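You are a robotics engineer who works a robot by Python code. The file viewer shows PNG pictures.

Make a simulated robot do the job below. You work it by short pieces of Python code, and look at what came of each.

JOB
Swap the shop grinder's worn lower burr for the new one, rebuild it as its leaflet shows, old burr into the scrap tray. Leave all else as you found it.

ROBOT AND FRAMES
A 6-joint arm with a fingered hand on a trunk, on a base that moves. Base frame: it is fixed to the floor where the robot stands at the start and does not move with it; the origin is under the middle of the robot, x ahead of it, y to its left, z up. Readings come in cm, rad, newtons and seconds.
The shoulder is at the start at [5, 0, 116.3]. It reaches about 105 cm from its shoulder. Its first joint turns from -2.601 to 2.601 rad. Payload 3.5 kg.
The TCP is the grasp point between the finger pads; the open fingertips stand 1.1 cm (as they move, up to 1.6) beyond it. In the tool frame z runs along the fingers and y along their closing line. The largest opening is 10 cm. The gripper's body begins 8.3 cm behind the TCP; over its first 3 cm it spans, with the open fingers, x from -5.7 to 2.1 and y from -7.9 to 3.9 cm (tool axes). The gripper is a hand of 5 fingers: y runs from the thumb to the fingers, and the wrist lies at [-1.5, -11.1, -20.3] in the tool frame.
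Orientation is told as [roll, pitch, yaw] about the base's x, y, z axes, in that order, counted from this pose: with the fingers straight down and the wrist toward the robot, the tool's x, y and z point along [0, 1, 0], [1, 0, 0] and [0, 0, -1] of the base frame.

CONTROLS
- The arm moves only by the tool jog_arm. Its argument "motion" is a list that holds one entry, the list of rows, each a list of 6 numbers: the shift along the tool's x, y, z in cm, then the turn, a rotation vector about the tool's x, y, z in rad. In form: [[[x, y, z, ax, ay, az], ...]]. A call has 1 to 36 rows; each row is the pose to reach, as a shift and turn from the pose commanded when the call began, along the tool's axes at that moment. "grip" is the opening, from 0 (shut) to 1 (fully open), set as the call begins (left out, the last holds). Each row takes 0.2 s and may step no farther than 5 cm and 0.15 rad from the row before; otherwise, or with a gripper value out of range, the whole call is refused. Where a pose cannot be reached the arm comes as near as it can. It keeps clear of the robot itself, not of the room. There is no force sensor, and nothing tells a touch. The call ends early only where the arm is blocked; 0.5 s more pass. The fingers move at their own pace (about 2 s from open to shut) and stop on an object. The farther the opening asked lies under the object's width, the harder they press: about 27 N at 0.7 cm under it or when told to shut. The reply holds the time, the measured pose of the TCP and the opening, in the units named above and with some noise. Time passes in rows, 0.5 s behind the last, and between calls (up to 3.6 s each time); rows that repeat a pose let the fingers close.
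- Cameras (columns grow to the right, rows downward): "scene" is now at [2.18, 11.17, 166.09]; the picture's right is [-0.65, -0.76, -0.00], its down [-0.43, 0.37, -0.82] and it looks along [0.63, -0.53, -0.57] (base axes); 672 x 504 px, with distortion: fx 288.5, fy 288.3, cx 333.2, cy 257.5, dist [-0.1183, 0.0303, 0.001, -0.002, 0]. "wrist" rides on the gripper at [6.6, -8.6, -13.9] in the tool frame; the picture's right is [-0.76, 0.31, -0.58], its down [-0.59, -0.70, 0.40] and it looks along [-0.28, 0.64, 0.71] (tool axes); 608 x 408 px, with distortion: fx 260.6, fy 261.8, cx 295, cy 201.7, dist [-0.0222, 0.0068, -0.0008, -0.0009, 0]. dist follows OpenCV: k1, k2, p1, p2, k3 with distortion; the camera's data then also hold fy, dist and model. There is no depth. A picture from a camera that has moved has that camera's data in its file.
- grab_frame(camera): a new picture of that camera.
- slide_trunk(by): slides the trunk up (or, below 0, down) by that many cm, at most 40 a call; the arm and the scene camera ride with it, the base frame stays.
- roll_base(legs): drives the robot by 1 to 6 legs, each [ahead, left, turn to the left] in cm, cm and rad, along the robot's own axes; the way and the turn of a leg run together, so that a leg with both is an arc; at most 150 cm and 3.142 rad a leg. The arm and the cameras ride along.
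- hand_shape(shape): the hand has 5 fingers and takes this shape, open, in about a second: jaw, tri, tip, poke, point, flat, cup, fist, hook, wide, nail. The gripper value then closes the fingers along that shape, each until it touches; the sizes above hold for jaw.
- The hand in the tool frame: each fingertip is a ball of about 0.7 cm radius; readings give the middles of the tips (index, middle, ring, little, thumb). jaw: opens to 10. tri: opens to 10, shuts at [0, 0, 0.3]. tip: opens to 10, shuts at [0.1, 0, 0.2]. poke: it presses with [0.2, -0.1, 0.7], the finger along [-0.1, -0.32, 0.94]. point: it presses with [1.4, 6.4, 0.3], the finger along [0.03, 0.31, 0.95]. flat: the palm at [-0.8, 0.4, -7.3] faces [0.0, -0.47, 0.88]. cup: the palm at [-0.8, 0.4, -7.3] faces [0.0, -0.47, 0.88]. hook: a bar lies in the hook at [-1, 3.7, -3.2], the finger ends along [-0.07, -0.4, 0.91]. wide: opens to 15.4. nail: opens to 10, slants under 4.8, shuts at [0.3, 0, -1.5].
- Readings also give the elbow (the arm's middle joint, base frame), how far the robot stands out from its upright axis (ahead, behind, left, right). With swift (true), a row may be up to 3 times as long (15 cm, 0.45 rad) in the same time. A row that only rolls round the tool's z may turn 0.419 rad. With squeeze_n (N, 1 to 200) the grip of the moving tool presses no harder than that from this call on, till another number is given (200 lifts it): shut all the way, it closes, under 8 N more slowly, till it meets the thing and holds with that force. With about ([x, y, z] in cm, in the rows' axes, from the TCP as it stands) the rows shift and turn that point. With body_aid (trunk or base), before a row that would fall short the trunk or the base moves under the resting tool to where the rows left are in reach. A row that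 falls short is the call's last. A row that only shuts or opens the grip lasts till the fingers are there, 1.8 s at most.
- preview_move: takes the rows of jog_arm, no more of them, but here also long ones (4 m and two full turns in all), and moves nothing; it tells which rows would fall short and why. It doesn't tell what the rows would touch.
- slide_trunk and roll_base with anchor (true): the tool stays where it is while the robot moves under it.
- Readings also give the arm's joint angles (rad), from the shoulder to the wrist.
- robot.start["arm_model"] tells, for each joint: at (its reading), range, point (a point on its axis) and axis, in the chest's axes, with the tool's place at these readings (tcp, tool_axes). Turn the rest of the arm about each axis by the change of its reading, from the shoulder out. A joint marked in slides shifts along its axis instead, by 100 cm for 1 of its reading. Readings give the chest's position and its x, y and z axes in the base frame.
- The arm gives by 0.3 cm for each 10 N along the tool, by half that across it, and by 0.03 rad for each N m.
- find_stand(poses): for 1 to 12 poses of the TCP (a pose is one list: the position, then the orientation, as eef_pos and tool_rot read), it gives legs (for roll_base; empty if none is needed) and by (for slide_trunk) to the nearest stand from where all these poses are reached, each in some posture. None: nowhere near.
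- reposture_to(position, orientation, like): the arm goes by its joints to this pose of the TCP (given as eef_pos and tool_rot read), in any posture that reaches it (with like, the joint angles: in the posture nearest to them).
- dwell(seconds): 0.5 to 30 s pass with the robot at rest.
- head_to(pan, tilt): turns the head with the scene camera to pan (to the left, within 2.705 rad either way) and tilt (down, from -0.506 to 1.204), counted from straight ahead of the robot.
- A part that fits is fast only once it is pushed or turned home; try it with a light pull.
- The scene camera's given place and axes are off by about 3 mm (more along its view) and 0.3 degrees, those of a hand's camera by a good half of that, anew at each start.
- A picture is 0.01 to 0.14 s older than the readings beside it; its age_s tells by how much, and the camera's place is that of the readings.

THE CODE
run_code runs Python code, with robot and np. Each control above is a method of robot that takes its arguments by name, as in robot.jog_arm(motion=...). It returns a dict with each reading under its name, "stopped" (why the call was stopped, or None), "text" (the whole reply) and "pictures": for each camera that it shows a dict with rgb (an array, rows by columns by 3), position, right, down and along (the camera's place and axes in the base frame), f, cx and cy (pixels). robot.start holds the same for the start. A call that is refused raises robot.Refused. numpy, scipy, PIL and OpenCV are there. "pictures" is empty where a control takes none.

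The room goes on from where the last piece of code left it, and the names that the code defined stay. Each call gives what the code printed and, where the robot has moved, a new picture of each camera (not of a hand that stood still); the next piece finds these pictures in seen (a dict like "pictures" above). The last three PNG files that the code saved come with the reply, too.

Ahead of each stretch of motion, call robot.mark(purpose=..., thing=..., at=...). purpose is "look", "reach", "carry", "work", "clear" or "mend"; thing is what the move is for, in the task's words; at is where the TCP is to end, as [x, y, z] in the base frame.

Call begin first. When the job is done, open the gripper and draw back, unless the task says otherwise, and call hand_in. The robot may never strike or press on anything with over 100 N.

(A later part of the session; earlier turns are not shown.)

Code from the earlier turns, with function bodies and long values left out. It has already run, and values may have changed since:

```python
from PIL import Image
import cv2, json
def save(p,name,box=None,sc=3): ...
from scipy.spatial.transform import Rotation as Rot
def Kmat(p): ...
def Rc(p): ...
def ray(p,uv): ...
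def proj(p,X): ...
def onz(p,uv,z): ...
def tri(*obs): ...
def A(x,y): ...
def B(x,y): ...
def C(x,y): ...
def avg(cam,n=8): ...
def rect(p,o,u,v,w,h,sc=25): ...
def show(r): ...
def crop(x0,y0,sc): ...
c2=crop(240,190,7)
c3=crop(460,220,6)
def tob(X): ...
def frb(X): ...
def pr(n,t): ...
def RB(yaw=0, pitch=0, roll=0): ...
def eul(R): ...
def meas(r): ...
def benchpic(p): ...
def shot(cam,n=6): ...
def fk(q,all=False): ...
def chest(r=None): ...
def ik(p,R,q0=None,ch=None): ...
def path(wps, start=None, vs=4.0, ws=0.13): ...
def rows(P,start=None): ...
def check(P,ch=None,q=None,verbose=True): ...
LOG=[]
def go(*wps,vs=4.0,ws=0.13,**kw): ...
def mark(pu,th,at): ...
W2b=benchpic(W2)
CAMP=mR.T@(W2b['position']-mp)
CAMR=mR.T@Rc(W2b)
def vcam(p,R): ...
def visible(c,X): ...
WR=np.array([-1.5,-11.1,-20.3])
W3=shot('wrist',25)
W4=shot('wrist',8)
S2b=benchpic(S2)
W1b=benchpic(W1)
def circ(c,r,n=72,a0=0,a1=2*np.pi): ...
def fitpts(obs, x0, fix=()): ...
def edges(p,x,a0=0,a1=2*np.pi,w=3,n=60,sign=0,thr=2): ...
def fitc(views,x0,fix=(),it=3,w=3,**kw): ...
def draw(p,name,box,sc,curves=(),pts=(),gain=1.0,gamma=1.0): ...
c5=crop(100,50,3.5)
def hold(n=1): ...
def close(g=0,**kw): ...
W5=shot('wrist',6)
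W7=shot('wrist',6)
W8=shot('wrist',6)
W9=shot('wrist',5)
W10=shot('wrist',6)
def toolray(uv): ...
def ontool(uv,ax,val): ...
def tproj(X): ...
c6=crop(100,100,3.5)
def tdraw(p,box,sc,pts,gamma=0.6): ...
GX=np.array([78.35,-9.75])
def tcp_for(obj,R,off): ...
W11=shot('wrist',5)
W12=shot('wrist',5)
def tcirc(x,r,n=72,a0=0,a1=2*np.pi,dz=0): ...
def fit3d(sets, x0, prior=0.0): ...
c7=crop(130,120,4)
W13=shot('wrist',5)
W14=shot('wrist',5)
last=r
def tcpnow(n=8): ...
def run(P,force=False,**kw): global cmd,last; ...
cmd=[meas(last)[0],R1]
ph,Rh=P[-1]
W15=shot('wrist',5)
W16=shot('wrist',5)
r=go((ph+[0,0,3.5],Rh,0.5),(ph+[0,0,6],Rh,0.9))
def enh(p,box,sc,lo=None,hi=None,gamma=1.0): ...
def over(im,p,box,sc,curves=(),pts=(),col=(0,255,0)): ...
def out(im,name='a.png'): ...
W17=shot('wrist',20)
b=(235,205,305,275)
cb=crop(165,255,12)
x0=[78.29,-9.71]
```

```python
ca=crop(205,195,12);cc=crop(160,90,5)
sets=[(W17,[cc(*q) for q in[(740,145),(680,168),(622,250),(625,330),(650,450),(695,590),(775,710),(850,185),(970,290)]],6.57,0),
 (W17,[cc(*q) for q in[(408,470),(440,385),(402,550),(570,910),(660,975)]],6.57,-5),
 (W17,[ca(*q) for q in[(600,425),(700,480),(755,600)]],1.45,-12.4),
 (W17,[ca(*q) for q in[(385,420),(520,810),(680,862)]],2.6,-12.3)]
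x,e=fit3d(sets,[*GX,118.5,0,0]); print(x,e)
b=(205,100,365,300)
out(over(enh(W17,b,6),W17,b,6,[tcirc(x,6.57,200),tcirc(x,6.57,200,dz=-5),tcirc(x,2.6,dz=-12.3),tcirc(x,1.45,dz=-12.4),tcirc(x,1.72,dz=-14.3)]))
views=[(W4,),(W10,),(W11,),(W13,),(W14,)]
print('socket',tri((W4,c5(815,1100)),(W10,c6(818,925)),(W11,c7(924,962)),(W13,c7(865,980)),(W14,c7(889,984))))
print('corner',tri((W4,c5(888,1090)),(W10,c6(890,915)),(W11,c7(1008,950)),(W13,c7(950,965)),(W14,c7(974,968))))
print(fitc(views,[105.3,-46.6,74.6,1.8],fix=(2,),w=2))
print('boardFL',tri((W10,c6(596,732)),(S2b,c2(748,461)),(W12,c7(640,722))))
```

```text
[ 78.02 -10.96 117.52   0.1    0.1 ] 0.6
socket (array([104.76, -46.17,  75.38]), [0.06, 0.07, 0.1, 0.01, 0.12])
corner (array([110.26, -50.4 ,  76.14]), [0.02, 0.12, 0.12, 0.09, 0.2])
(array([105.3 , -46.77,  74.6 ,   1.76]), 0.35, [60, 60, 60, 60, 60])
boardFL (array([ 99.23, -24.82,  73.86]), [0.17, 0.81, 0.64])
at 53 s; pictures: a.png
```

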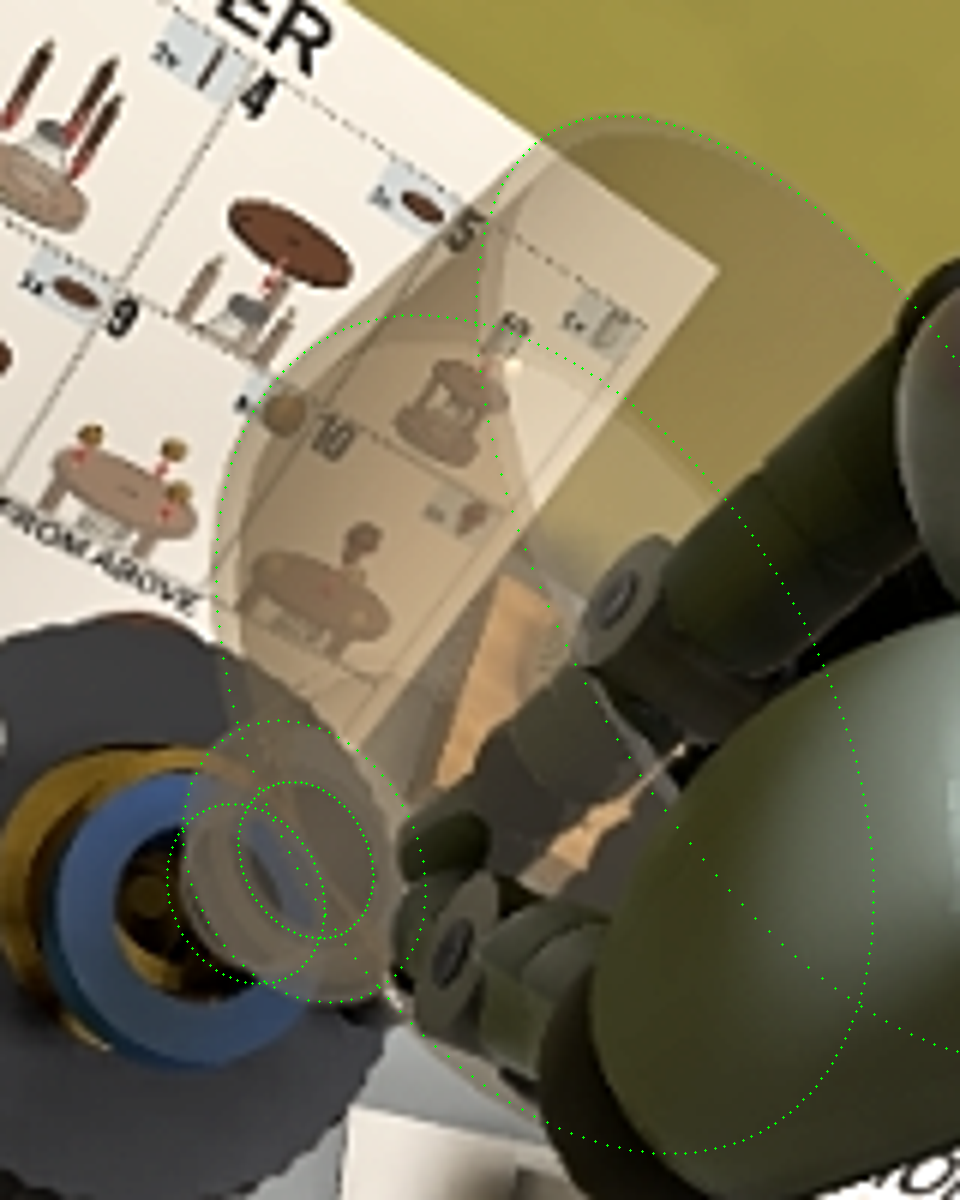

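```python
print('cd TR',tri((S2b,c2(645,37)),(W17,cc(824,273)),(W15,crop(180,100,4)(663,113))),'cd TL',tri((S2b,(220.5,196)),(W4,c5(415,87))))
print('shop TL',tri((S2b,c2(838,404)),(W4,c5(655,1222)),(W10,c6(660,1046))),'TR',tri((S2b,c3(107,62)),(W3,(299.5,249.5)),(W1b,C(1228,655))))
def quad(a,b,c,n=22,m=16):
    a,b,c=map(np.array,(a,b,c)); return np.array([a+(b-a)*i+(c-a)*j for i in np.linspace(0,1,n) for j in np.linspace(0,1,m)])
def cyl(c,r,z0,z1): return np.vstack([circ([c[0],c[1],z],r,24) for z in np.linspace(z0,z1,int((z1-z0)/2)+2)]+[circ([c[0],c[1],z1],r/2,12)])
OBS={'shop':quad([81.2,-28.3,99.2],[91,-69.3,99.2],[66.8,-31.7,72.4]),
 'cold':quad([108.5,-19,99.2],[104.7,22.8,99.2],[93.7,-20.3,72.4]),
 'grinder':cyl(GX,7,73,100.5),
 'wall':quad([116,40,72],[116,-140,72],[116,40,150],60,30),
 'drivers':np.vstack([cyl([67.2,-99.3],2.8,79,94.5),cyl([66.7,-106.8],1.5,79,92.3)])}
def segd(X,a,b):
    d=b-a;t=np.clip((X-a)@d/(d@d+1e-9),0,1); return np.linalg.norm(X-a-t[:,None]*d,axis=1)
def clear(p,R,ch=None,skip=()):
    c,Rch=ch or chest(); sh=c+Rch@np.array([5.04,0.09,0.03]); w=p+R@WR; u_=(w-sh)/np.linalg.norm(w-sh)
    caps={'outer':(sh,sh+u_*37,6.0),'inner':(sh+u_*37,w-9*u_,4.6),'fore':(w-9*u_,w,3.7),'wrist':(w,w,5.0),'flange':(w,p+R@[-1.5,-5,-12],4.2),'palm':(p+R@[-1.7,-4,-11],p+R@[-1.7,2,-8],4.2),'cam':(p+R@CAMP,p+R@[2,-7,-14],2.2)}
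    res=[]
    for on,X in OBS.items():
        if on in skip: continue
        for cn,(a,b,r_) in caps.items(): res.append((round(float(segd(X,a,b).min()-r_),1),on,cn))
    return sorted(res)[:2]
def inhand(x,W):
    Rt=Rc(W)@CAMR.T; pt=W['position']-Rt@CAMP; M=Rot.from_rotvec([x[3],x[4],0]).as_matrix()
    return Rt.T@(x[:3]-pt),Rt.T@M[:,2]
def level(ax_t,yaw):
    # tool orientation near RB(yaw) with the held axis (tool frame) upright
    R=RB(yaw); a=R@ax_t; v=np.cross(a,[0,0,1]); 
    return Rot.from_rotvec(v/(np.linalg.norm(v)+1e-12)*np.arcsin(np.linalg.norm(v))).as_matrix()@R
hc,hax=inhand(x,W17); print(hc,hax)
SOCK=np.array([105.3,-46.75,74.6])
for yw in(-0.1,-0.4,-0.7,-0.9,-1.1):
    R=level(hax,yw); p=SOCK+[0,0,12.3]-R@hc; print(yw,p,ik(p,R),clear(p,R),vcam(p,R)['position'])
```

```text
cd TR (array([109.3 , -19.13,  97.75]), [0.16, 0.15, 0.11]) cd TL (array([ 98.41,  18.32, 104.75]), [0.66, 0.66])
shop TL (array([ 81.53, -28.23,  98.36]), [0.18, 0.1, 0.08]) TR (array([ 90.72, -69.2 ,  98.46]), [0.19, 0.04, 0.19])
[-1.84  6.3  -2.  ] [-0.09  0.11 -0.99]
-0.1 [ 99.45 -44.53  84.07] (array([ 0.09,  1.37,  0.  ,  0.18, -0.14, -0.62,  0.08]), []) [(-0.7, 'shop', 'wrist'), (-0.5, 'shop', 'flange')] [ 90.25 -35.85  96.12]
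-0.4 [100.37 -42.9   84.07] (array([ 0.01,  1.38,  0.  ,  0.2 , -0.51, -0.75,  0.64]), []) [(1.1, 'shop', 'fore'), (1.2, 'shop', 'wrist')] [ 94.14 -31.88  96.12]
-0.7 [101.73 -41.62  84.07] (array([-0.05,  1.39,  0.  ,  0.23, -0.69, -0.97,  1.03]), []) [(1.0, 'shop', 'inner'), (1.9, 'shop', 'fore')] [ 99.03 -29.25  96.12]
-0.9 [102.82 -41.01  84.07] (array([-0.08,  1.39,  0.  ,  0.26, -0.75, -1.12,  1.22]), []) [(1.5, 'shop', 'inner'), (3.1, 'shop', 'fore')] [102.63 -28.35  96.12]
-1.1 [104.01 -40.63  84.07] (array([-0.1 ,  1.4 ,  0.  ,  0.3 , -0.77, -1.28,  1.38]), []) [(2.1, 'shop', 'inner'), (5.7, 'shop', 'fore')] [106.34 -28.19  96.12]
at 53 s; pictures: none, as the robot has not moved
```

```python
OBS['shop']=quad([81.5,-28.2,98.6],[90.8,-69.3,98.6],[66.8,-31.7,72.4]);OBS['cold']=quad([109.3,-19.1,98.6],[105.3,22.8,98.6],[93.7,-20.3,72.4])
def trunk(by,**kw):
    global last,cmd
    z0=last['chest position'][2]; r=robot.slide_trunk(by=by,**kw); last=r; mp,mR=meas(r)
    if not kw.get('anchor'): cmd=[cmd[0]+[0,0,by],cmd[1]]
    print('trunk',r['stopped'],r['chest position'],mp,mp-cmd[0]); return r
Rs=level(hax,-0.85); ps=SOCK+[0,0,12.3+4.5]-Rs@hc
mark('carry','hopper',ps)
trunk(5)
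P=path([([88,-25,118],level(hax,-0.5)),([ps[0],ps[1],110],Rs),(ps+[0,0,4],Rs,3.5),(ps,Rs,2)],vs=3.5)
check(P); print(min(clear(*q) for q in P))
r=run(P); print(r['fingertips'])
W18=shot('wrist',12)
b=(205,100,365,300); out(enh(W18,b,6)); out(enh(W18,(205,195,295,285),12),'b.png')
```

```text
trunk None [5.44, -41.3, 120.95] [ 71.96  -8.6  120.39] [-0.06  0.02  0.09]
20 / 21 [102.54 -41.14  88.57] q [-0.08  1.39  0.    0.26 -0.74 -1.08  1.17]  []
[(6.4, 'shop', 'inner'), (7.3, 'shop', 'fore')]
t 59.0 pos [102.42 -41.16  89.01] err [-0.12 -0.02  0.44] rerr [-1. -3.  7.] gap 0.04 q [-0.079, 1.395, 0.0, 0.253, -0.742, -1.079, 1.169]
[[0.65, 0.36, 0.08], [-1.04, 0.0, 0.29], [-2.83, 0.32, -0.06], [-4.24, 1.52, -1.22], [0.06, -0.45, 0.2]]
at 59 s; pictures: scene, wrist, a.png, b.png
```

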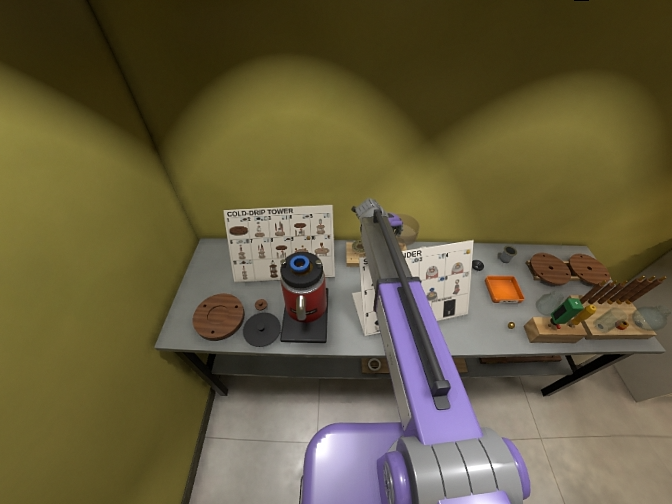

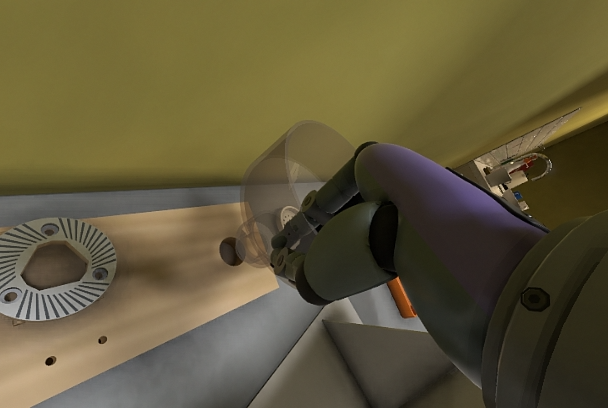

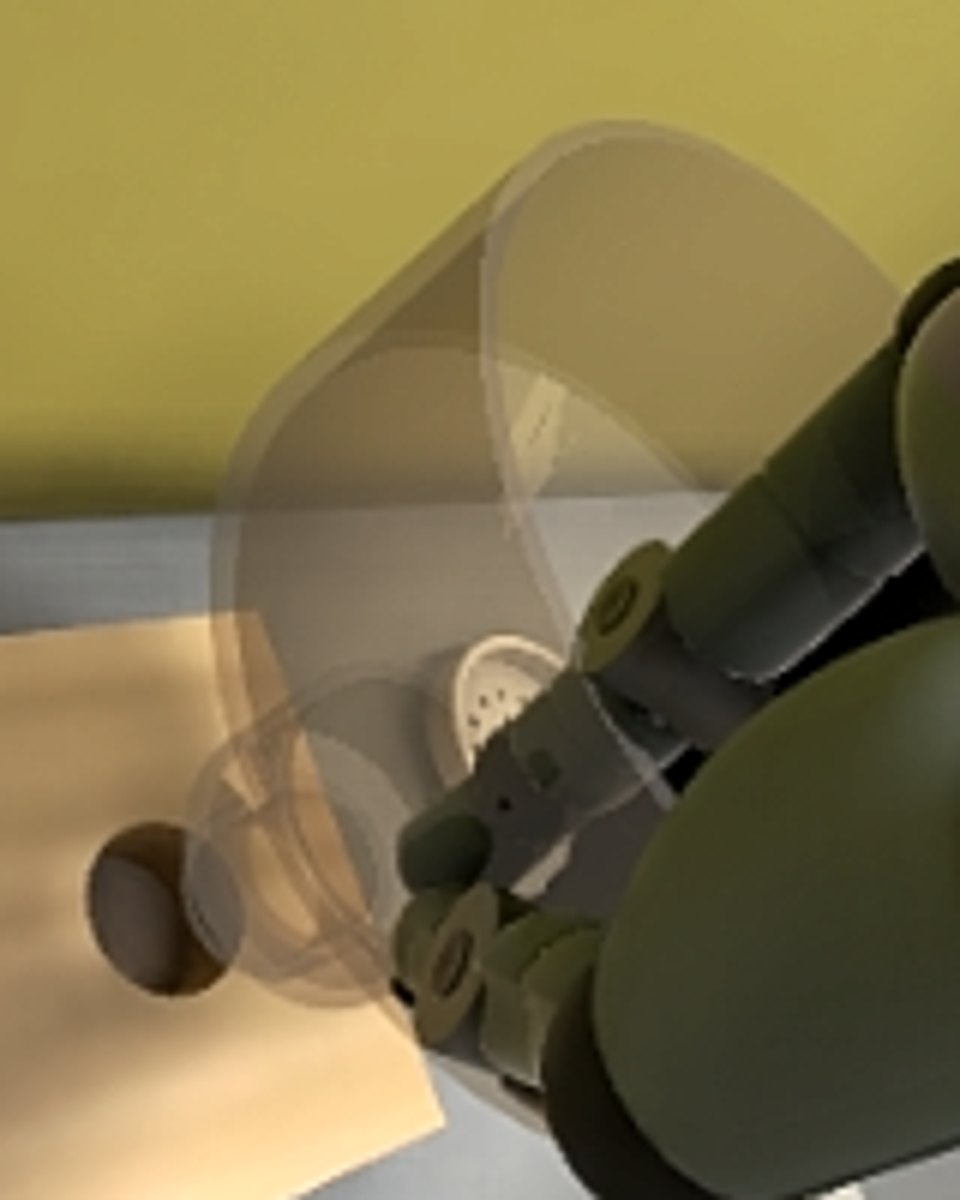

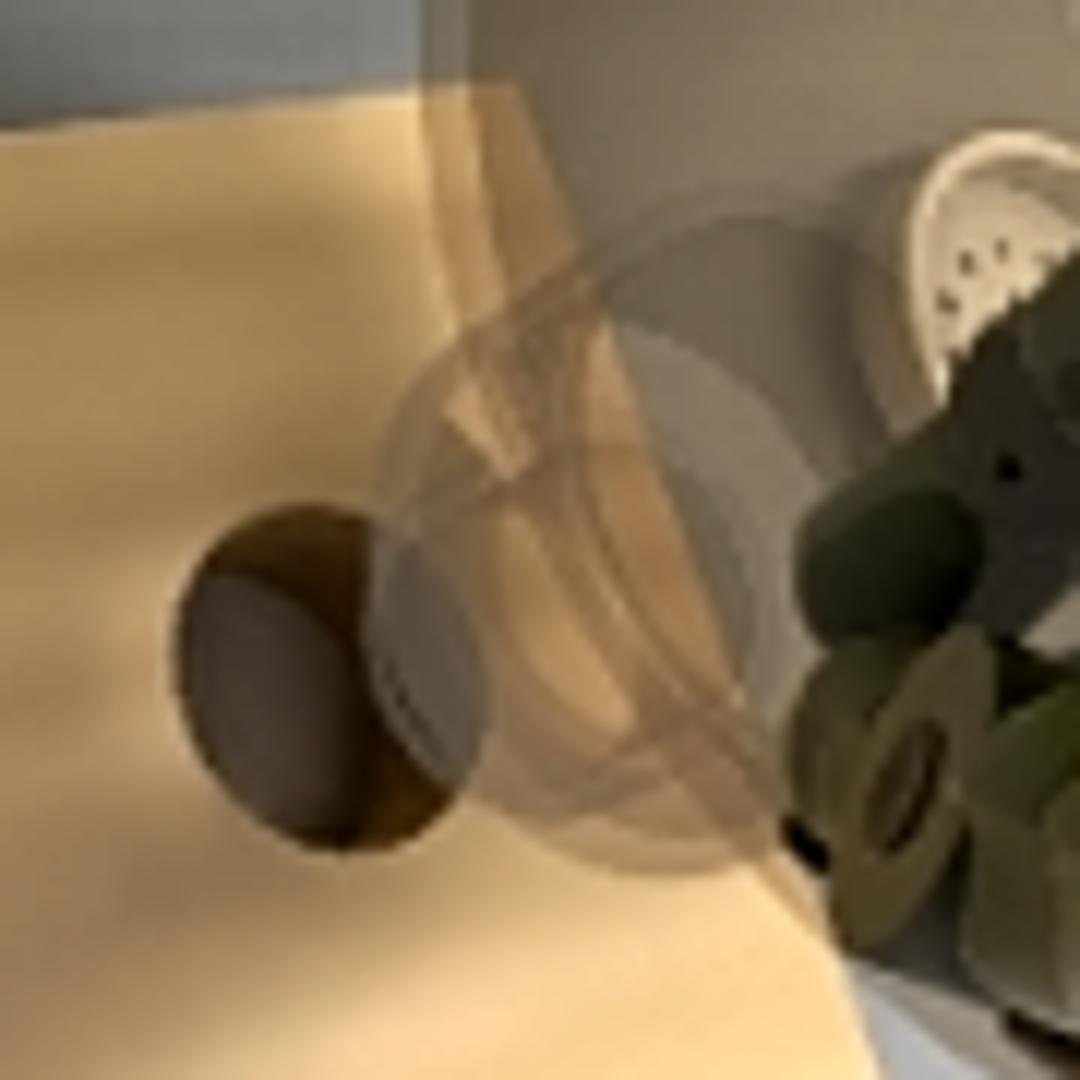

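```python
cd=crop(205,100,6)
so,e,n=fitc([(W18,1.0,5.0),(W4,),(W10,),(W13,),(W11,)],[105.3,-46.75,74.6,1.76],w=4);print(so,e,n)
so2=fitpts([(W18,[ca(*q) for q in[(310,503),(210,550),(172,660),(220,790),(345,855),(450,810),(490,700),(440,570)]])],so,fix=(2,));print(so2)
bot=fitpts([(W18,[ca(*q) for q in[(230,572),(300,600),(355,690),(360,790)]])],so2[0]-[0,0,2,0],fix=(0,1,3));print('bottom',bot)
sets=[(W18,[cd(*q) for q in[(625,120),(540,145),(485,230),(482,340),(500,480),(545,600),(660,800),(760,168),(890,285)]],6.57,0),
 (W18,[cd(*q) for q in[(210,560),(235,445),(275,385),(222,700),(470,1085),(540,1130)]],6.57,-5),
 (W18,[ca(*q) for q in[(590,442),(700,490),(755,620)]],1.45,-12.4),
 (W18,[ca(*q) for q in[(372,500),(420,385),(520,835),(670,876),(760,850)]],2.6,-12.3)]
x,e=fit3d(sets,[105.3,-46.75,91.8,0,0]); print(x,e)
for dz in(-13.6,-14,-14.4): print(dz,x[:3]+Rot.from_rotvec([x[3],x[4],0]).as_matrix()@[0,0,dz])
b=(205,195,295,285)
out(over(enh(W18,b,12),W18,b,12,[tcirc(x,2.6,dz=-12.3),tcirc(x,1.45,dz=-12.4),tcirc(x,1.65,dz=-14.0),tcirc(x,1.4,dz=-14.0),circ(so2[0][:3],so2[0][3])]))
print(tcpnow(),cmd)
```

```text
[105.48 -46.99  74.33   1.76] 0.42 [17, 60, 60, 60, 60]
(array([105.79, -47.37,  74.33,   1.82]), 0.09)
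bottom (array([105.79, -47.37,  72.05,   1.82]), 0.76)
[105.05 -46.8   91.94   0.     0.  ] 0.47
-13.6 [105.   -46.79  78.34]
-14 [105.   -46.79  77.94]
-14.4 [105.   -46.79  77.54]
(array([102.37, -41.31,  89.04]), array([[ 0.75,  0.66,  0.01],
       [ 0.66, -0.74, -0.14],
       [-0.09,  0.11, -0.99]])) [array([102.54, -41.14,  88.57]), array([[ 0.75,  0.66,  0.  ],
       [ 0.65, -0.74, -0.14],
       [-0.09,  0.11, -0.99]])]
at 59 s; pictures: a.png
```

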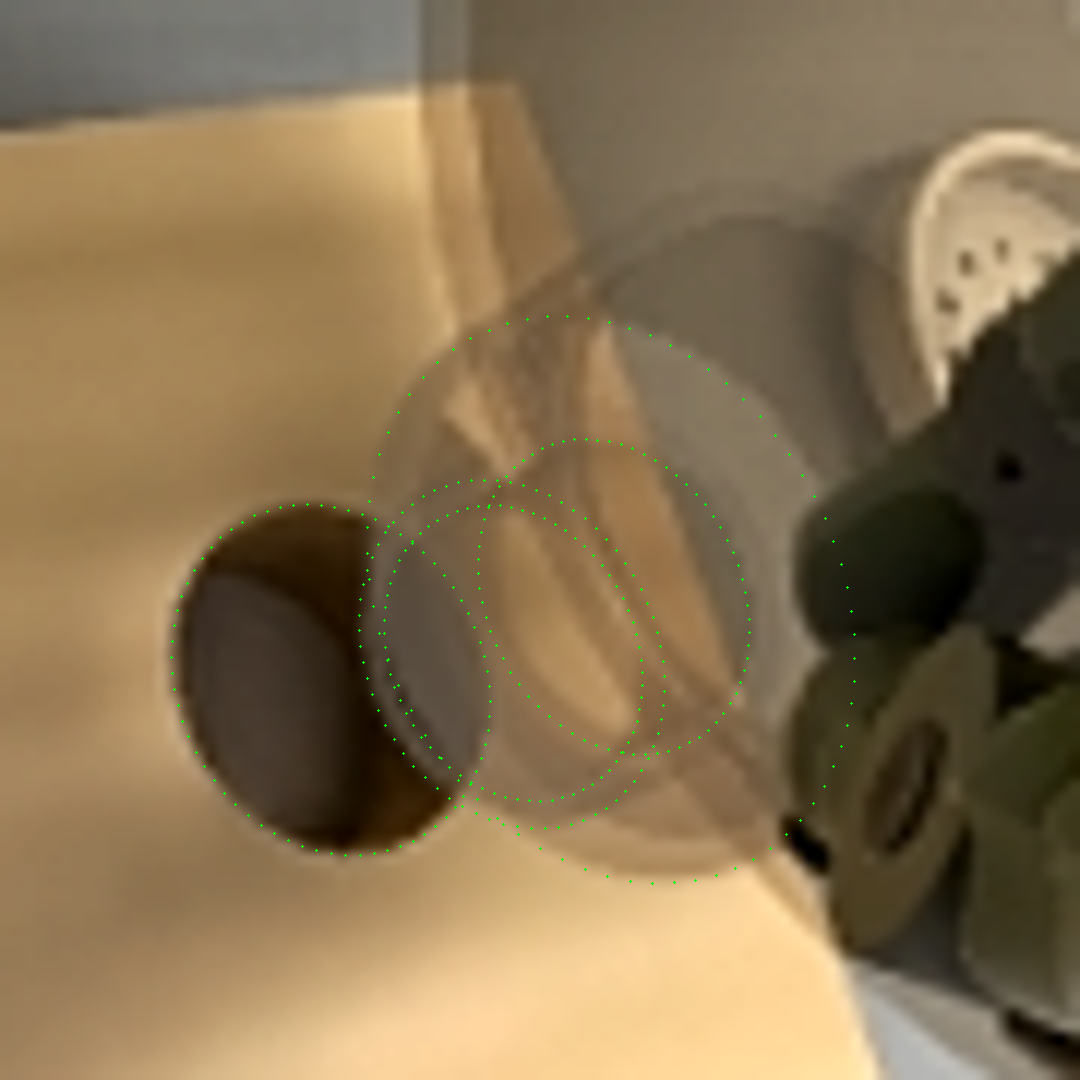

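```python
def plane_tracks(views,o,u,v,w,h,sc=16,ref=0,half=16,srch=16,thr=0.85):
    G_=[];M_=[]
    U,V=np.meshgrid(np.arange(int(w*sc))/sc,np.arange(int(h*sc))/sc); X=(o+U[...,None]*u+V[...,None]*v).reshape(-1,3)
    for p in views:
        Y=(X-p['position'])@Rc(p); uv=proj(p,X).reshape(*U.shape,2).astype(np.float32)
        g=cv2.remap(cv2.cvtColor(p['rgb'],cv2.COLOR_RGB2GRAY).astype(np.float32),uv[...,0],uv[...,1],cv2.INTER_CUBIC)
        Hh,Ww=p['rgb'].shape[:2]
        m=(uv[...,0]>2)&(uv[...,0]<Ww-3)&(uv[...,1]>2)&(uv[...,1]<Hh-3)&((Y[:,2]>0.5*np.linalg.norm(Y,axis=1)).reshape(U.shape))
        G_.append(cv2.GaussianBlur(g,(0,0),1.5));M_.append(cv2.erode(m.astype(np.uint8),np.ones((2*half+5,2*half+5)),borderValue=0,borderType=cv2.BORDER_CONSTANT))
    tracks=[]
    for rf in (ref if isinstance(ref,(list,tuple)) else [ref]):
      cs=cv2.goodFeaturesToTrack(G_[rf],90,0.04,22,mask=M_[rf],blockSize=9)[:,0].astype(int)
      for cx,cy in cs:
        if min(cx,cy)<half+srch or cx>U.shape[1]-half-srch-1 or cy>U.shape[0]-half-srch-1: continue
        T=G_[rf][cy-half:cy+half+1,cx-half:cx+half+1];tr={}
        for i,p in enumerate(views):
            if not M_[i][cy,cx]: continue
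            R_=cv2.matchTemplate(G_[i][cy-half-srch:cy+half+srch+1,cx-half-srch:cx+half+srch+1],T,cv2.TM_CCOEFF_NORMED)
            j,k=np.unravel_index(R_.argmax(),R_.shape)
            if R_[j,k]<thr or min(j,k)==0 or max(j,k)==2*srch: continue
            dx=(R_[j,k-1]-R_[j,k+1])/(2*(R_[j,k-1]-2*R_[j,k]+R_[j,k+1]));dy=(R_[j-1,k]-R_[j+1,k])/(2*(R_[j-1,k]-2*R_[j,k]+R_[j+1,k]))
            tr[id(p)]=(p,proj(p,o+u*(cx+k-srch+dx)/sc+v*(cy+j-srch+dy)/sc))
        if len(tr)>=3: tracks.append((o+u*cx/sc+v*cy/sc,list(tr.values())))
    return tracks,G_
CTR=np.array([109.0,-19.1,98.2]);CBL=np.array([89.9,21.5,72.3]);CBR=np.array([93.9,-20.3,72.3])
cu=(CBR-CBL)/np.linalg.norm(CBR-CBL);cv=(CBR-CTR)/np.linalg.norm(CBR-CTR);CTL=CTR-cu*42
Vc=[W17,W7,W8,W9,W4,W5,W10,W11,W13,W14,W15,W16]
T1,G1=plane_tracks(Vc,CTL-cu-cv,cu,cv,44,32,ref=[0,1,8])
LTL=np.array([81.5,-28.25,98.5]);LTR=np.array([90.75,-69.25,98.5]);LBL=np.array([66.9,-31.6,72.3]);lu=(LTR-LTL)/np.linalg.norm(LTR-LTL);lv=(LBL-LTL)/np.linalg.norm(LBL-LTL)
Vs=[W3,W1b,W2b,W15,W16,W17]
T2,G2=plane_tracks(Vs,LTL-lu-lv,lu,lv,44,32,ref=[0,1])
print(len(T1),len(T2),[sum(any(o[0] is V for o in t[1]) for t in T1) for V in Vc],[sum(any(o[0] is V for o in t[1]) for t in T2) for V in Vs])
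out(np.clip(np.vstack([np.hstack([G1[0],G1[1]]),np.hstack([G1[8],G2[5]])]),0,255).astype(np.uint8))
```

```text
234 111 [231, 171, 139, 175, 175, 160, 227, 226, 227, 225, 214, 218] [98, 96, 0, 91, 93, 104]
at 59 s; pictures: a.png
```

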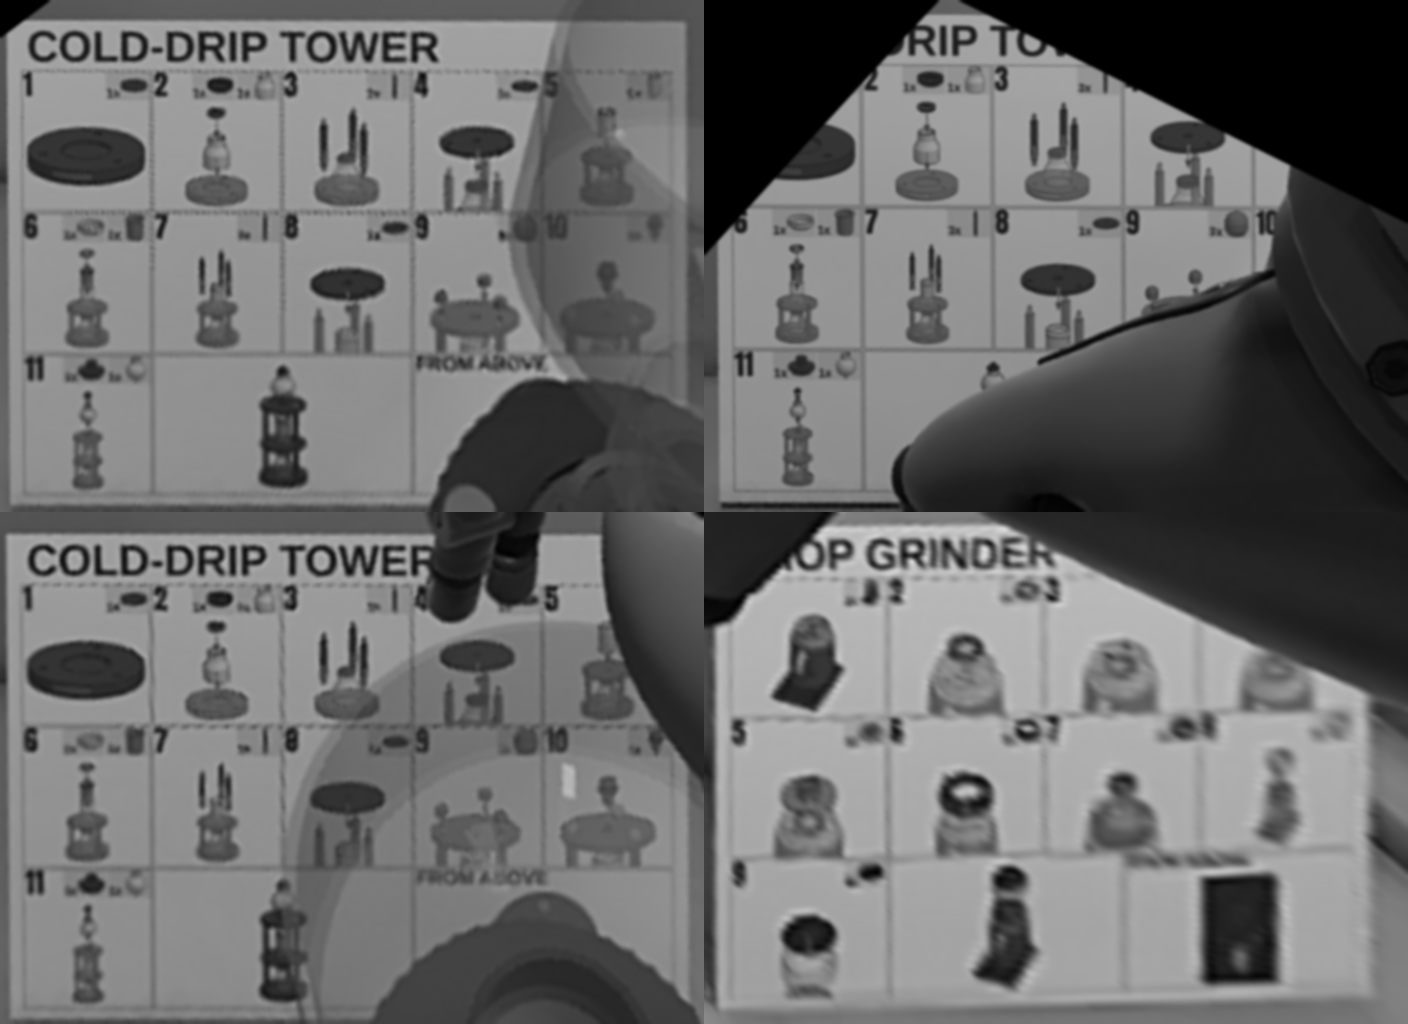

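```python
from scipy.sparse import lil_matrix
def norm_uv(p,uv): return cv2.undistortPointsIter(np.array([[uv]],float),Kmat(p),np.array(p['dist'],float),None,None,(3,50,1e-9))[0,0]
def BA(tracks,sp=0.04,sr=0.0006,hp=0.2,hr=0.003,px=0.4,fitf=False):
    pics={};ob=[]
    for j,(X,tr) in enumerate(tracks):
        for p,uv in tr:
            i=pics.setdefault(id(p),(len(pics),p))[0]; ob.append((i,j,*norm_uv(p,uv)))
    ob=np.array(ob);I=ob[:,0].astype(int);J=ob[:,1].astype(int);Z=ob[:,2:]
    PP=[v[1] for v in pics.values()];C_=np.array([p['position'] for p in PP]);R_=np.array([Rc(p) for p in PP]);n=len(PP);m=len(tracks)
    X=np.array([t[0] for t in tracks],float); th=np.zeros(7+6*n)
    pri=np.r_[[1/hp]*3,[1/hr]*3,1/(0.01 if fitf else 1e-6),np.tile([1/sp]*3+[1/sr]*3,n)]
    def res(th,X):
        d=th[7:].reshape(n,6); Cc=C_+R_@th[:3]+d[:,:3]; RR=Rot.from_rotvec(d[:,3:]).as_matrix()@R_@Rot.from_rotvec(th[3:6]).as_matrix()
        Y=np.einsum('ki,kij->kj',X[J]-Cc[I],RR[I]); return (Y[:,:2]/Y[:,2:]*(1+th[6])-Z)*261/px
    for it in range(8):
        r0=res(th,X); w=1/(1+(np.linalg.norm(r0,axis=1)/1.5)**2) if it>1 else 1/np.sqrt(1+(np.linalg.norm(r0,axis=1)/3)**2)
        sw=np.sqrt(w)[:,None]
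        Jt=np.zeros((len(I),2,len(th)))
        for k in range(7):
            e=np.zeros_like(th);e[k]=1e-6;Jt[:,:,k]=(res(th+e,X)-r0)/1e-6
        for k in range(6):
            e=np.zeros_like(th);e[7+k::6]=1e-6;Jt[np.arange(len(I)),:,7+6*I+k]=(res(th+e,X)-r0)/1e-6
        Jx=np.stack([(res(th,X+np.eye(3)[k]*1e-5)-r0)/1e-5 for k in range(3)],2)
        Jt*=sw[...,None];Jx*=sw[...,None];r=r0*sw
        Jf=Jt.reshape(-1,len(th));H=Jf.T@Jf+np.diag(pri**2);g=Jf.T@r.ravel()+pri**2*th
        Hx=np.tile(np.eye(3)*0.3,(m,1,1));np.add.at(Hx,J,np.einsum('kai,kaj->kij',Jx,Jx));gx=np.zeros((m,3));np.add.at(gx,J,np.einsum('kai,ka->ki',Jx,r))
        Wm=np.zeros((m,len(th),3));np.add.at(Wm,J,np.einsum('kai,kaj->kij',Jt,Jx));Hi=np.linalg.inv(Hx)
        WH=Wm@Hi;Sm=H-np.einsum('mij,mkj->ik',WH,Wm);gs=g-np.einsum('mij,mj->i',WH,gx)
        dt=-np.linalg.solve(Sm,gs);X=X-np.einsum('mij,mj->mi',Hi,gx+np.einsum('mij,i->mj',Wm,dt));th=th+dt
    r0=res(th,X)*px
    print('median px',np.median(np.linalg.norm(r0,axis=1)).round(3),'he t',th[:3],'r mrad',th[3:6]*1e3,'f',th[6],'sd',(np.sqrt(np.diag(np.linalg.inv(Sm)))[:6]*[1,1,1,1e3,1e3,1e3]))
    d=th[7:].reshape(n,6); return th,X,d,PP
th,X,d,PP=BA(T1+T2)
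names={id(v):k for k,v in globals().items() if isinstance(v,dict) and 'rgb' in v and k[0]=='W' and len(k)>1}
for p,dd in zip(PP,d): print(names.get(id(p)),dd[:3],(dd[3:]*1e3).round(1))
print('tool-frame t',CAMR@th[:3])
th2,_,d2,_=BA(T1+T2,fitf=True)
```

```text
median px 0.051 he t [-0.04  0.05  0.09] r mrad [ 0.29  1.17 -5.36] f 7.247861105871443e-10 sd [0.07 0.07 0.07 0.85 0.58 0.56]
W17 [ 0.02 -0.05 -0.02] [-0.5 -0.5 -0.4]
W7 [-0.01 -0.    0.04] [ 0.1 -0.3 -0.2]
W9 [ 0.08 -0.07 -0.05] [-0.3  0.4 -0.4]
W4 [ 0.04 -0.02 -0.03] [-0.7 -0.4 -0.1]
W5 [-0.01 -0.01  0.06] [ 0.3 -0.1  0. ]
W10 [ 0.05  0.   -0.01] [-0.4 -0.5  0.2]
W11 [-0.    0.05 -0.01] [0.8 0.2 0.1]
W13 [-0.    0.    0.01] [0.2 0.1 0.1]
W14 [-0.05 -0.01  0.01] [-0.3  0.4  0.3]
W15 [0.01 0.02 0.02] [-0.   0.   0.3]
W16 [-0.01  0.03  0.04] [ 0.4 -0.  -0. ]
W8 [-0.08  0.03 -0.  ] [ 0.  -0.1  0.2]
W3 [0.01 0.02 0.  ] [ 0.3  0.  -0. ]
W1b [-0.04  0.01 -0.05] [-0.3  0.8  0.3]
tool-frame t [-0.02  0.01  0.1 ]
median px 0.051 he t [-0.09  0.06  0.05] r mrad [ 0.02  0.98 -5.39] f 0.0018068172746547953 sd [0.07 0.07 0.09 0.9  0.59 0.56]
at 59 s; pictures: none, as the robot has not moved
```

```python
HE=th[:6].copy()
def setpose(q,C_,R_):
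    q['position']=C_; q['right'],q['down'],q['along']=R_.T; return q
def fix(p,d=None):
    q=dict(p);R_=Rc(p);C_=p['position']+R_@HE[:3];R2=R_@Rot.from_rotvec(HE[3:6]).as_matrix()
    if d is not None: C_=C_+d[:3];R2=Rot.from_rotvec(d[3:]).as_matrix()@R2
    q['raw']=p; return setpose(q,C_,R2)
DD={id(p):dd for p,dd in zip(PP,d)}
F={n:fix(globals()[n],DD.get(i)) for i,n in names.items() if n not in('W0','W1','W2')}
CAMP0,CAMR0=CAMP.copy(),CAMR.copy()
CAMP=CAMP0+CAMR0@HE[:3];CAMR=CAMR0@Rot.from_rotvec(HE[3:6]).as_matrix()
def shot(cam,n=6):
    p=benchpic(avg(cam,n)); return fix(p) if cam=='wrist' else p
Fp=[ca(*q) for q in[(310,503),(210,550),(172,660),(220,790),(345,855),(450,810),(490,700),(440,570)]]
obs=[(F['W18'],Fp)]+[(F[n],edges(F[n],[105.3,-46.75,74.6,1.76],w=2,n=20)) for n in('W4','W10','W11','W13','W14')]
so,e=fitpts(obs,[105.3,-46.75,74.6,1.76]);print(so,e)
print('socket',tri((F['W4'],c5(815,1100)),(F['W10'],c6(818,925)),(F['W11'],c7(924,962)),(F['W13'],c7(865,980)),(F['W14'],c7(889,984)),(F['W18'],ca(331,679))))
print('cornerBR',tri((F['W4'],c5(888,1090)),(F['W10'],c6(890,915)),(F['W13'],c7(950,965)),(F['W18'],ca(515,82))))
print('cornerFR',tri((F['W4'],c5(808,1228)),(F['W10'],c6(812,1052)),(F['W13'],c7(862,1135)),(F['W18'],cd(444,1125))))
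print('cdBL',tri((F['W4'],c5(98,410)),(F['W7'],(304.5,91)),(F['W17'],(57,157))))
print('lid',fitc([(F['W9'],0.5,4.2),(F['W10'],),(F['W17'],2.5,7)],[68.2,6.0,73.4,6.85]))
print('lid on hopper',fitc([(F['W4'],-0.3,4.0)],[78.35,-9.74,113.1,6.85],fix=(3,)))
print('collar',fitc([(F['W10'],0.0,2.6),(F['W17'],-0.2,2.4),(F['W15'],-0.2,2.2)],[78.35,-9.75,97.3,6.5]))
out(enh(F['W18'],(0,190,150,390),6))
```

```text
[105.71 -47.08  74.45   1.78] 0.46
socket (array([105.67, -47.  ,  74.52]), [0.06, 0.05, 0.01, 0.04, 0.12, 0.16])
cornerBR (array([111.62, -51.62,  74.91]), [0.05, 0.07, 0.1, 0.09])
cornerFR (array([ 99.62, -51.88,  74.6 ]), [0.14, 0.05, 0.04, 0.18])
cdBL (array([89.33, 21.34, 71.92]), [0.11, 0.05, 0.07])
lid (array([68.19,  5.77, 73.42,  6.92]), 0.54, [40, 29, 49])
lid on hopper (array([ 78.57,  -9.85, 112.77,   6.85]), 0.39, [56])
collar (array([78.48, -9.66, 96.93,  6.52]), 0.55, [47, 48, 54])
at 59 s; pictures: a.png
```

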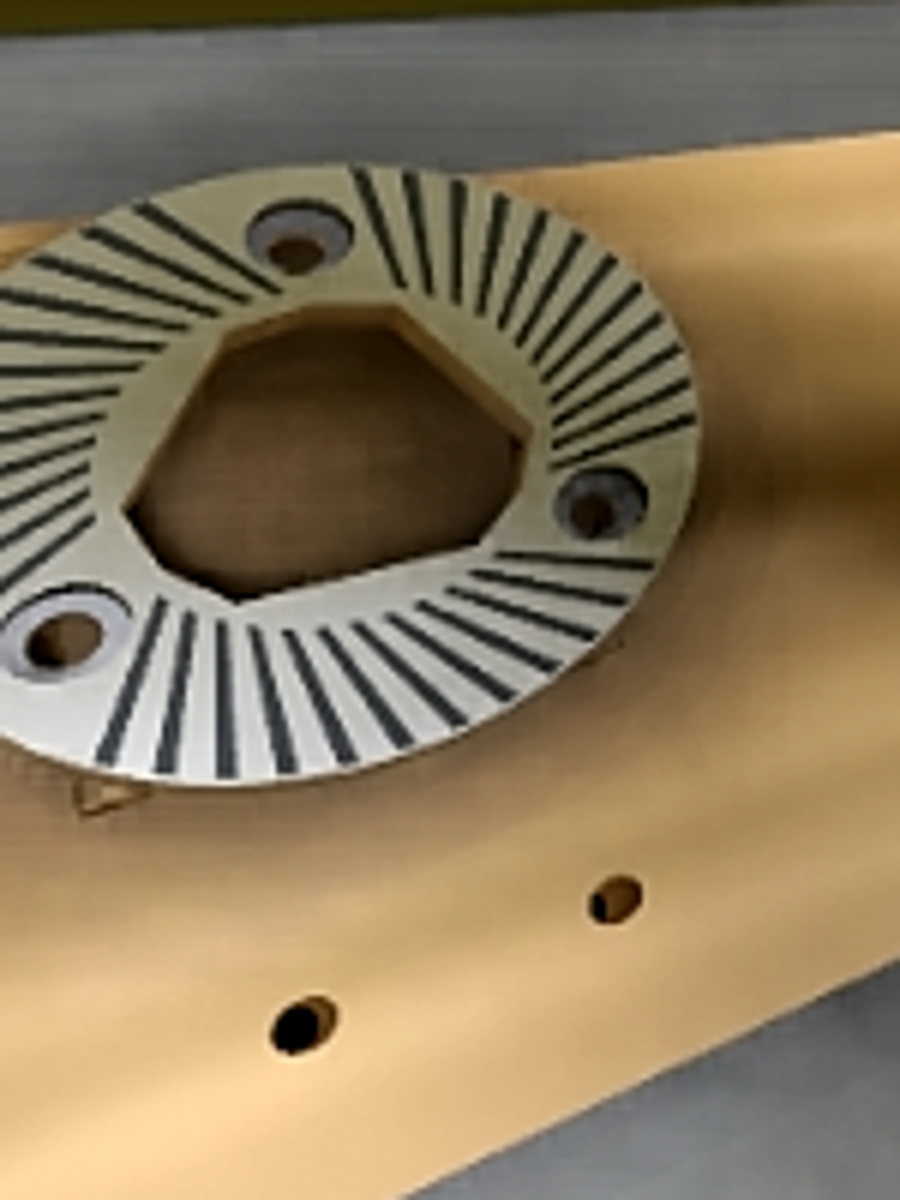

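```python
W=F['W18']; x,e=fit3d([(W,*s_[1:]) for s_ in sets],x); print(x,e)
so,_=fitpts([(W,Fp)],[105.7,-47.05,74.5,1.8],fix=(2,)); print(so)
sp=x[:3]+Rot.from_rotvec([x[3],x[4],0]).as_matrix()@[0,0,-14.0]; dlt=np.r_[so[:2]-sp[:2],0]; print(sp,dlt)
p1=cmd[0]+dlt+[0,0,-(sp[2]-74.5-0.7)]
mark('carry','hopper',p1-[0,0,2.3])
r=go((cmd[0]+dlt+[0,0,-1],None,0.7),(p1,None,0.7))
W19=shot('wrist',12)
b=(205,195,295,285)
xs=x.copy();xs[:3]+=p1-LOG[-2][0]
out(over(enh(W19,b,12),W19,b,12,[tcirc(xs,2.6,dz=-12.3),tcirc(xs,1.65,dz=-14.0),circ(so[:3],so[3])]))
out(enh(W19,b,12),'b.png')
```

```text
[105.06 -46.85  91.87  -0.     0.01] 0.47
[105.69 -47.28  74.5    1.8 ]
[104.96 -46.86  77.87] [ 0.73 -0.42  0.  ]
t 60.4 pos [103.16 -41.59  86.22] err [-0.1  -0.03  0.32] rerr [-1. -3.  7.] gap 0.04 q [-0.073, 1.36, 0.0, 0.265, -0.754, -1.051, 1.192]
at 60 s; pictures: scene, wrist, a.png, b.png
```

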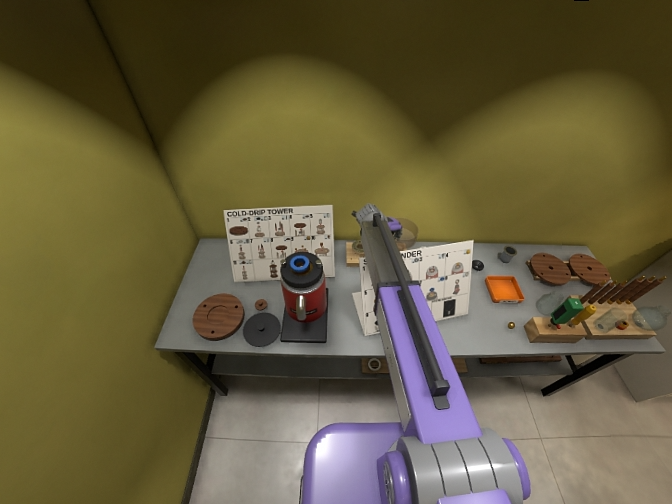

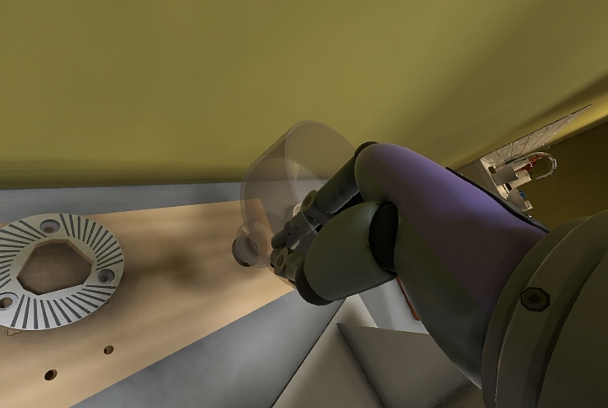

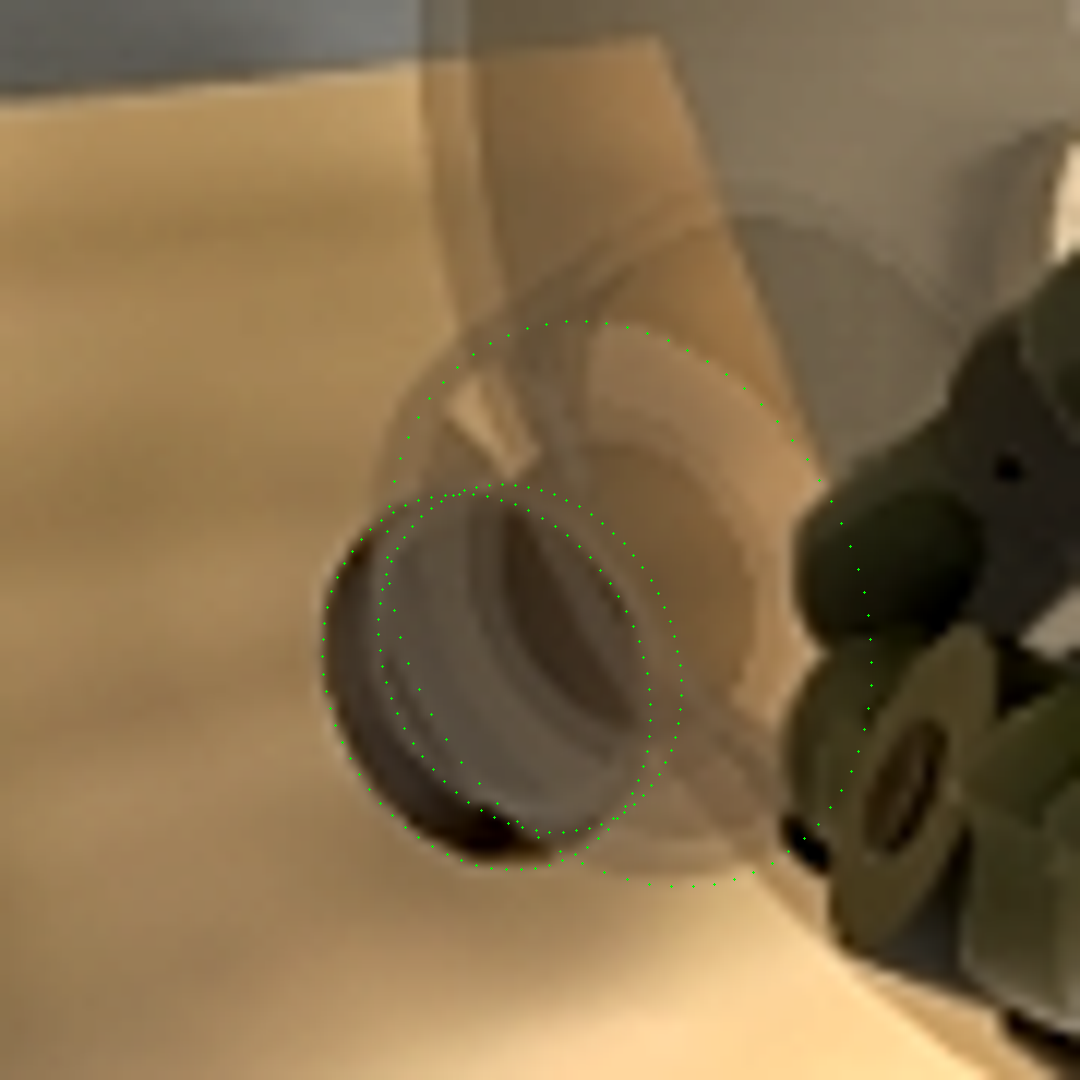

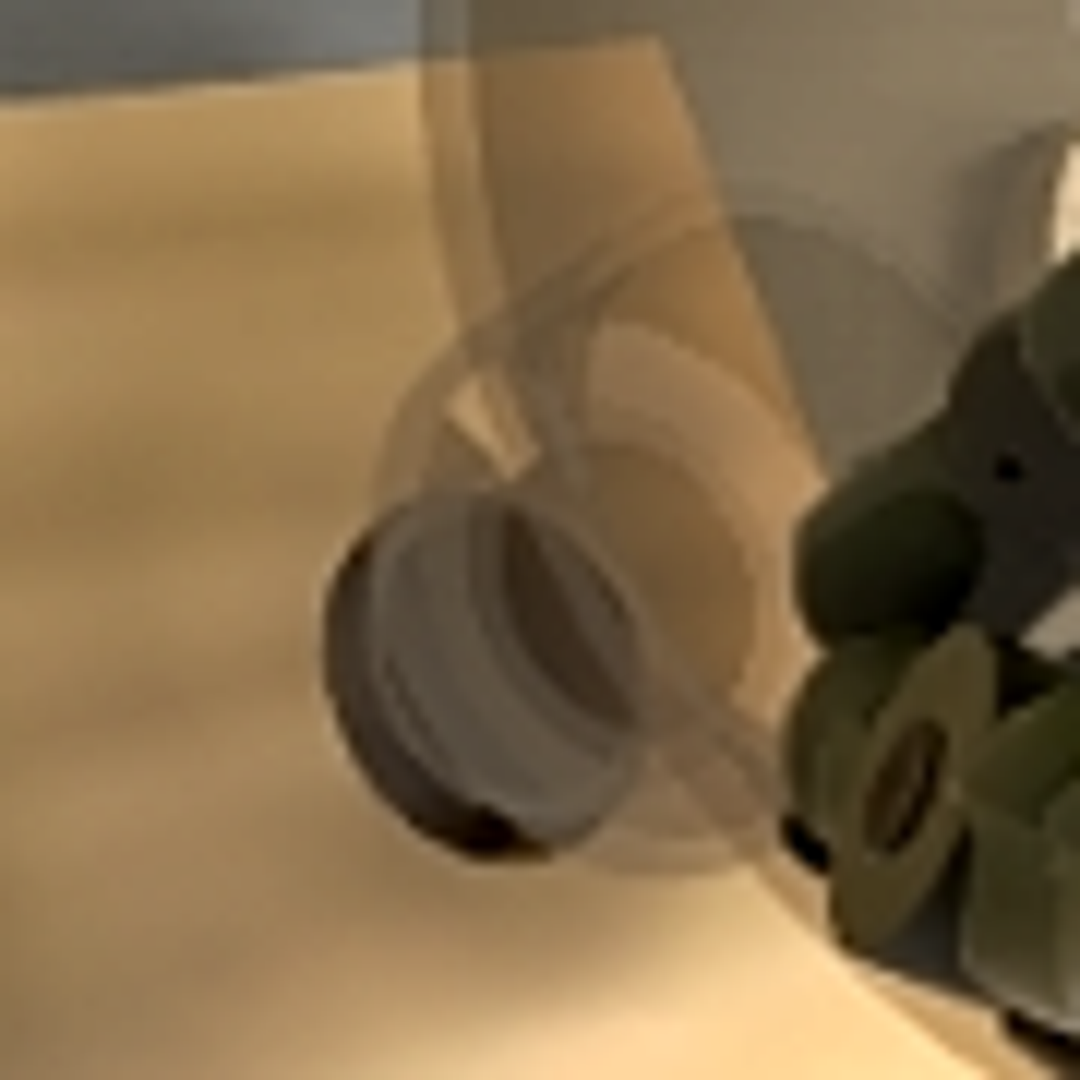

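```python
r=go((cmd[0]+[0,0,-2.1],None,0.35)); print(r['fingertips'])
W20=shot('wrist',10)
b=(205,100,365,300)
out(np.hstack([enh(W19,b,5),enh(W20,b,5)])); out(enh(W20,(205,195,295,285),12),'b.png')
```

```text
t 61.9 pos [103.01 -41.51  84.01] err [-0.25  0.05  0.21] rerr [-1. -3.  7.] gap 0.04 q [-0.075, 1.328, 0.0, 0.269, -0.766, -1.03, 1.216]
[[0.65, 0.36, 0.08], [-1.04, 0.0, 0.29], [-2.65, 0.25, -0.08], [-4.24, 1.52, -1.22], [0.06, -0.45, 0.2]]
at 62 s; pictures: scene, wrist, a.png, b.png
```

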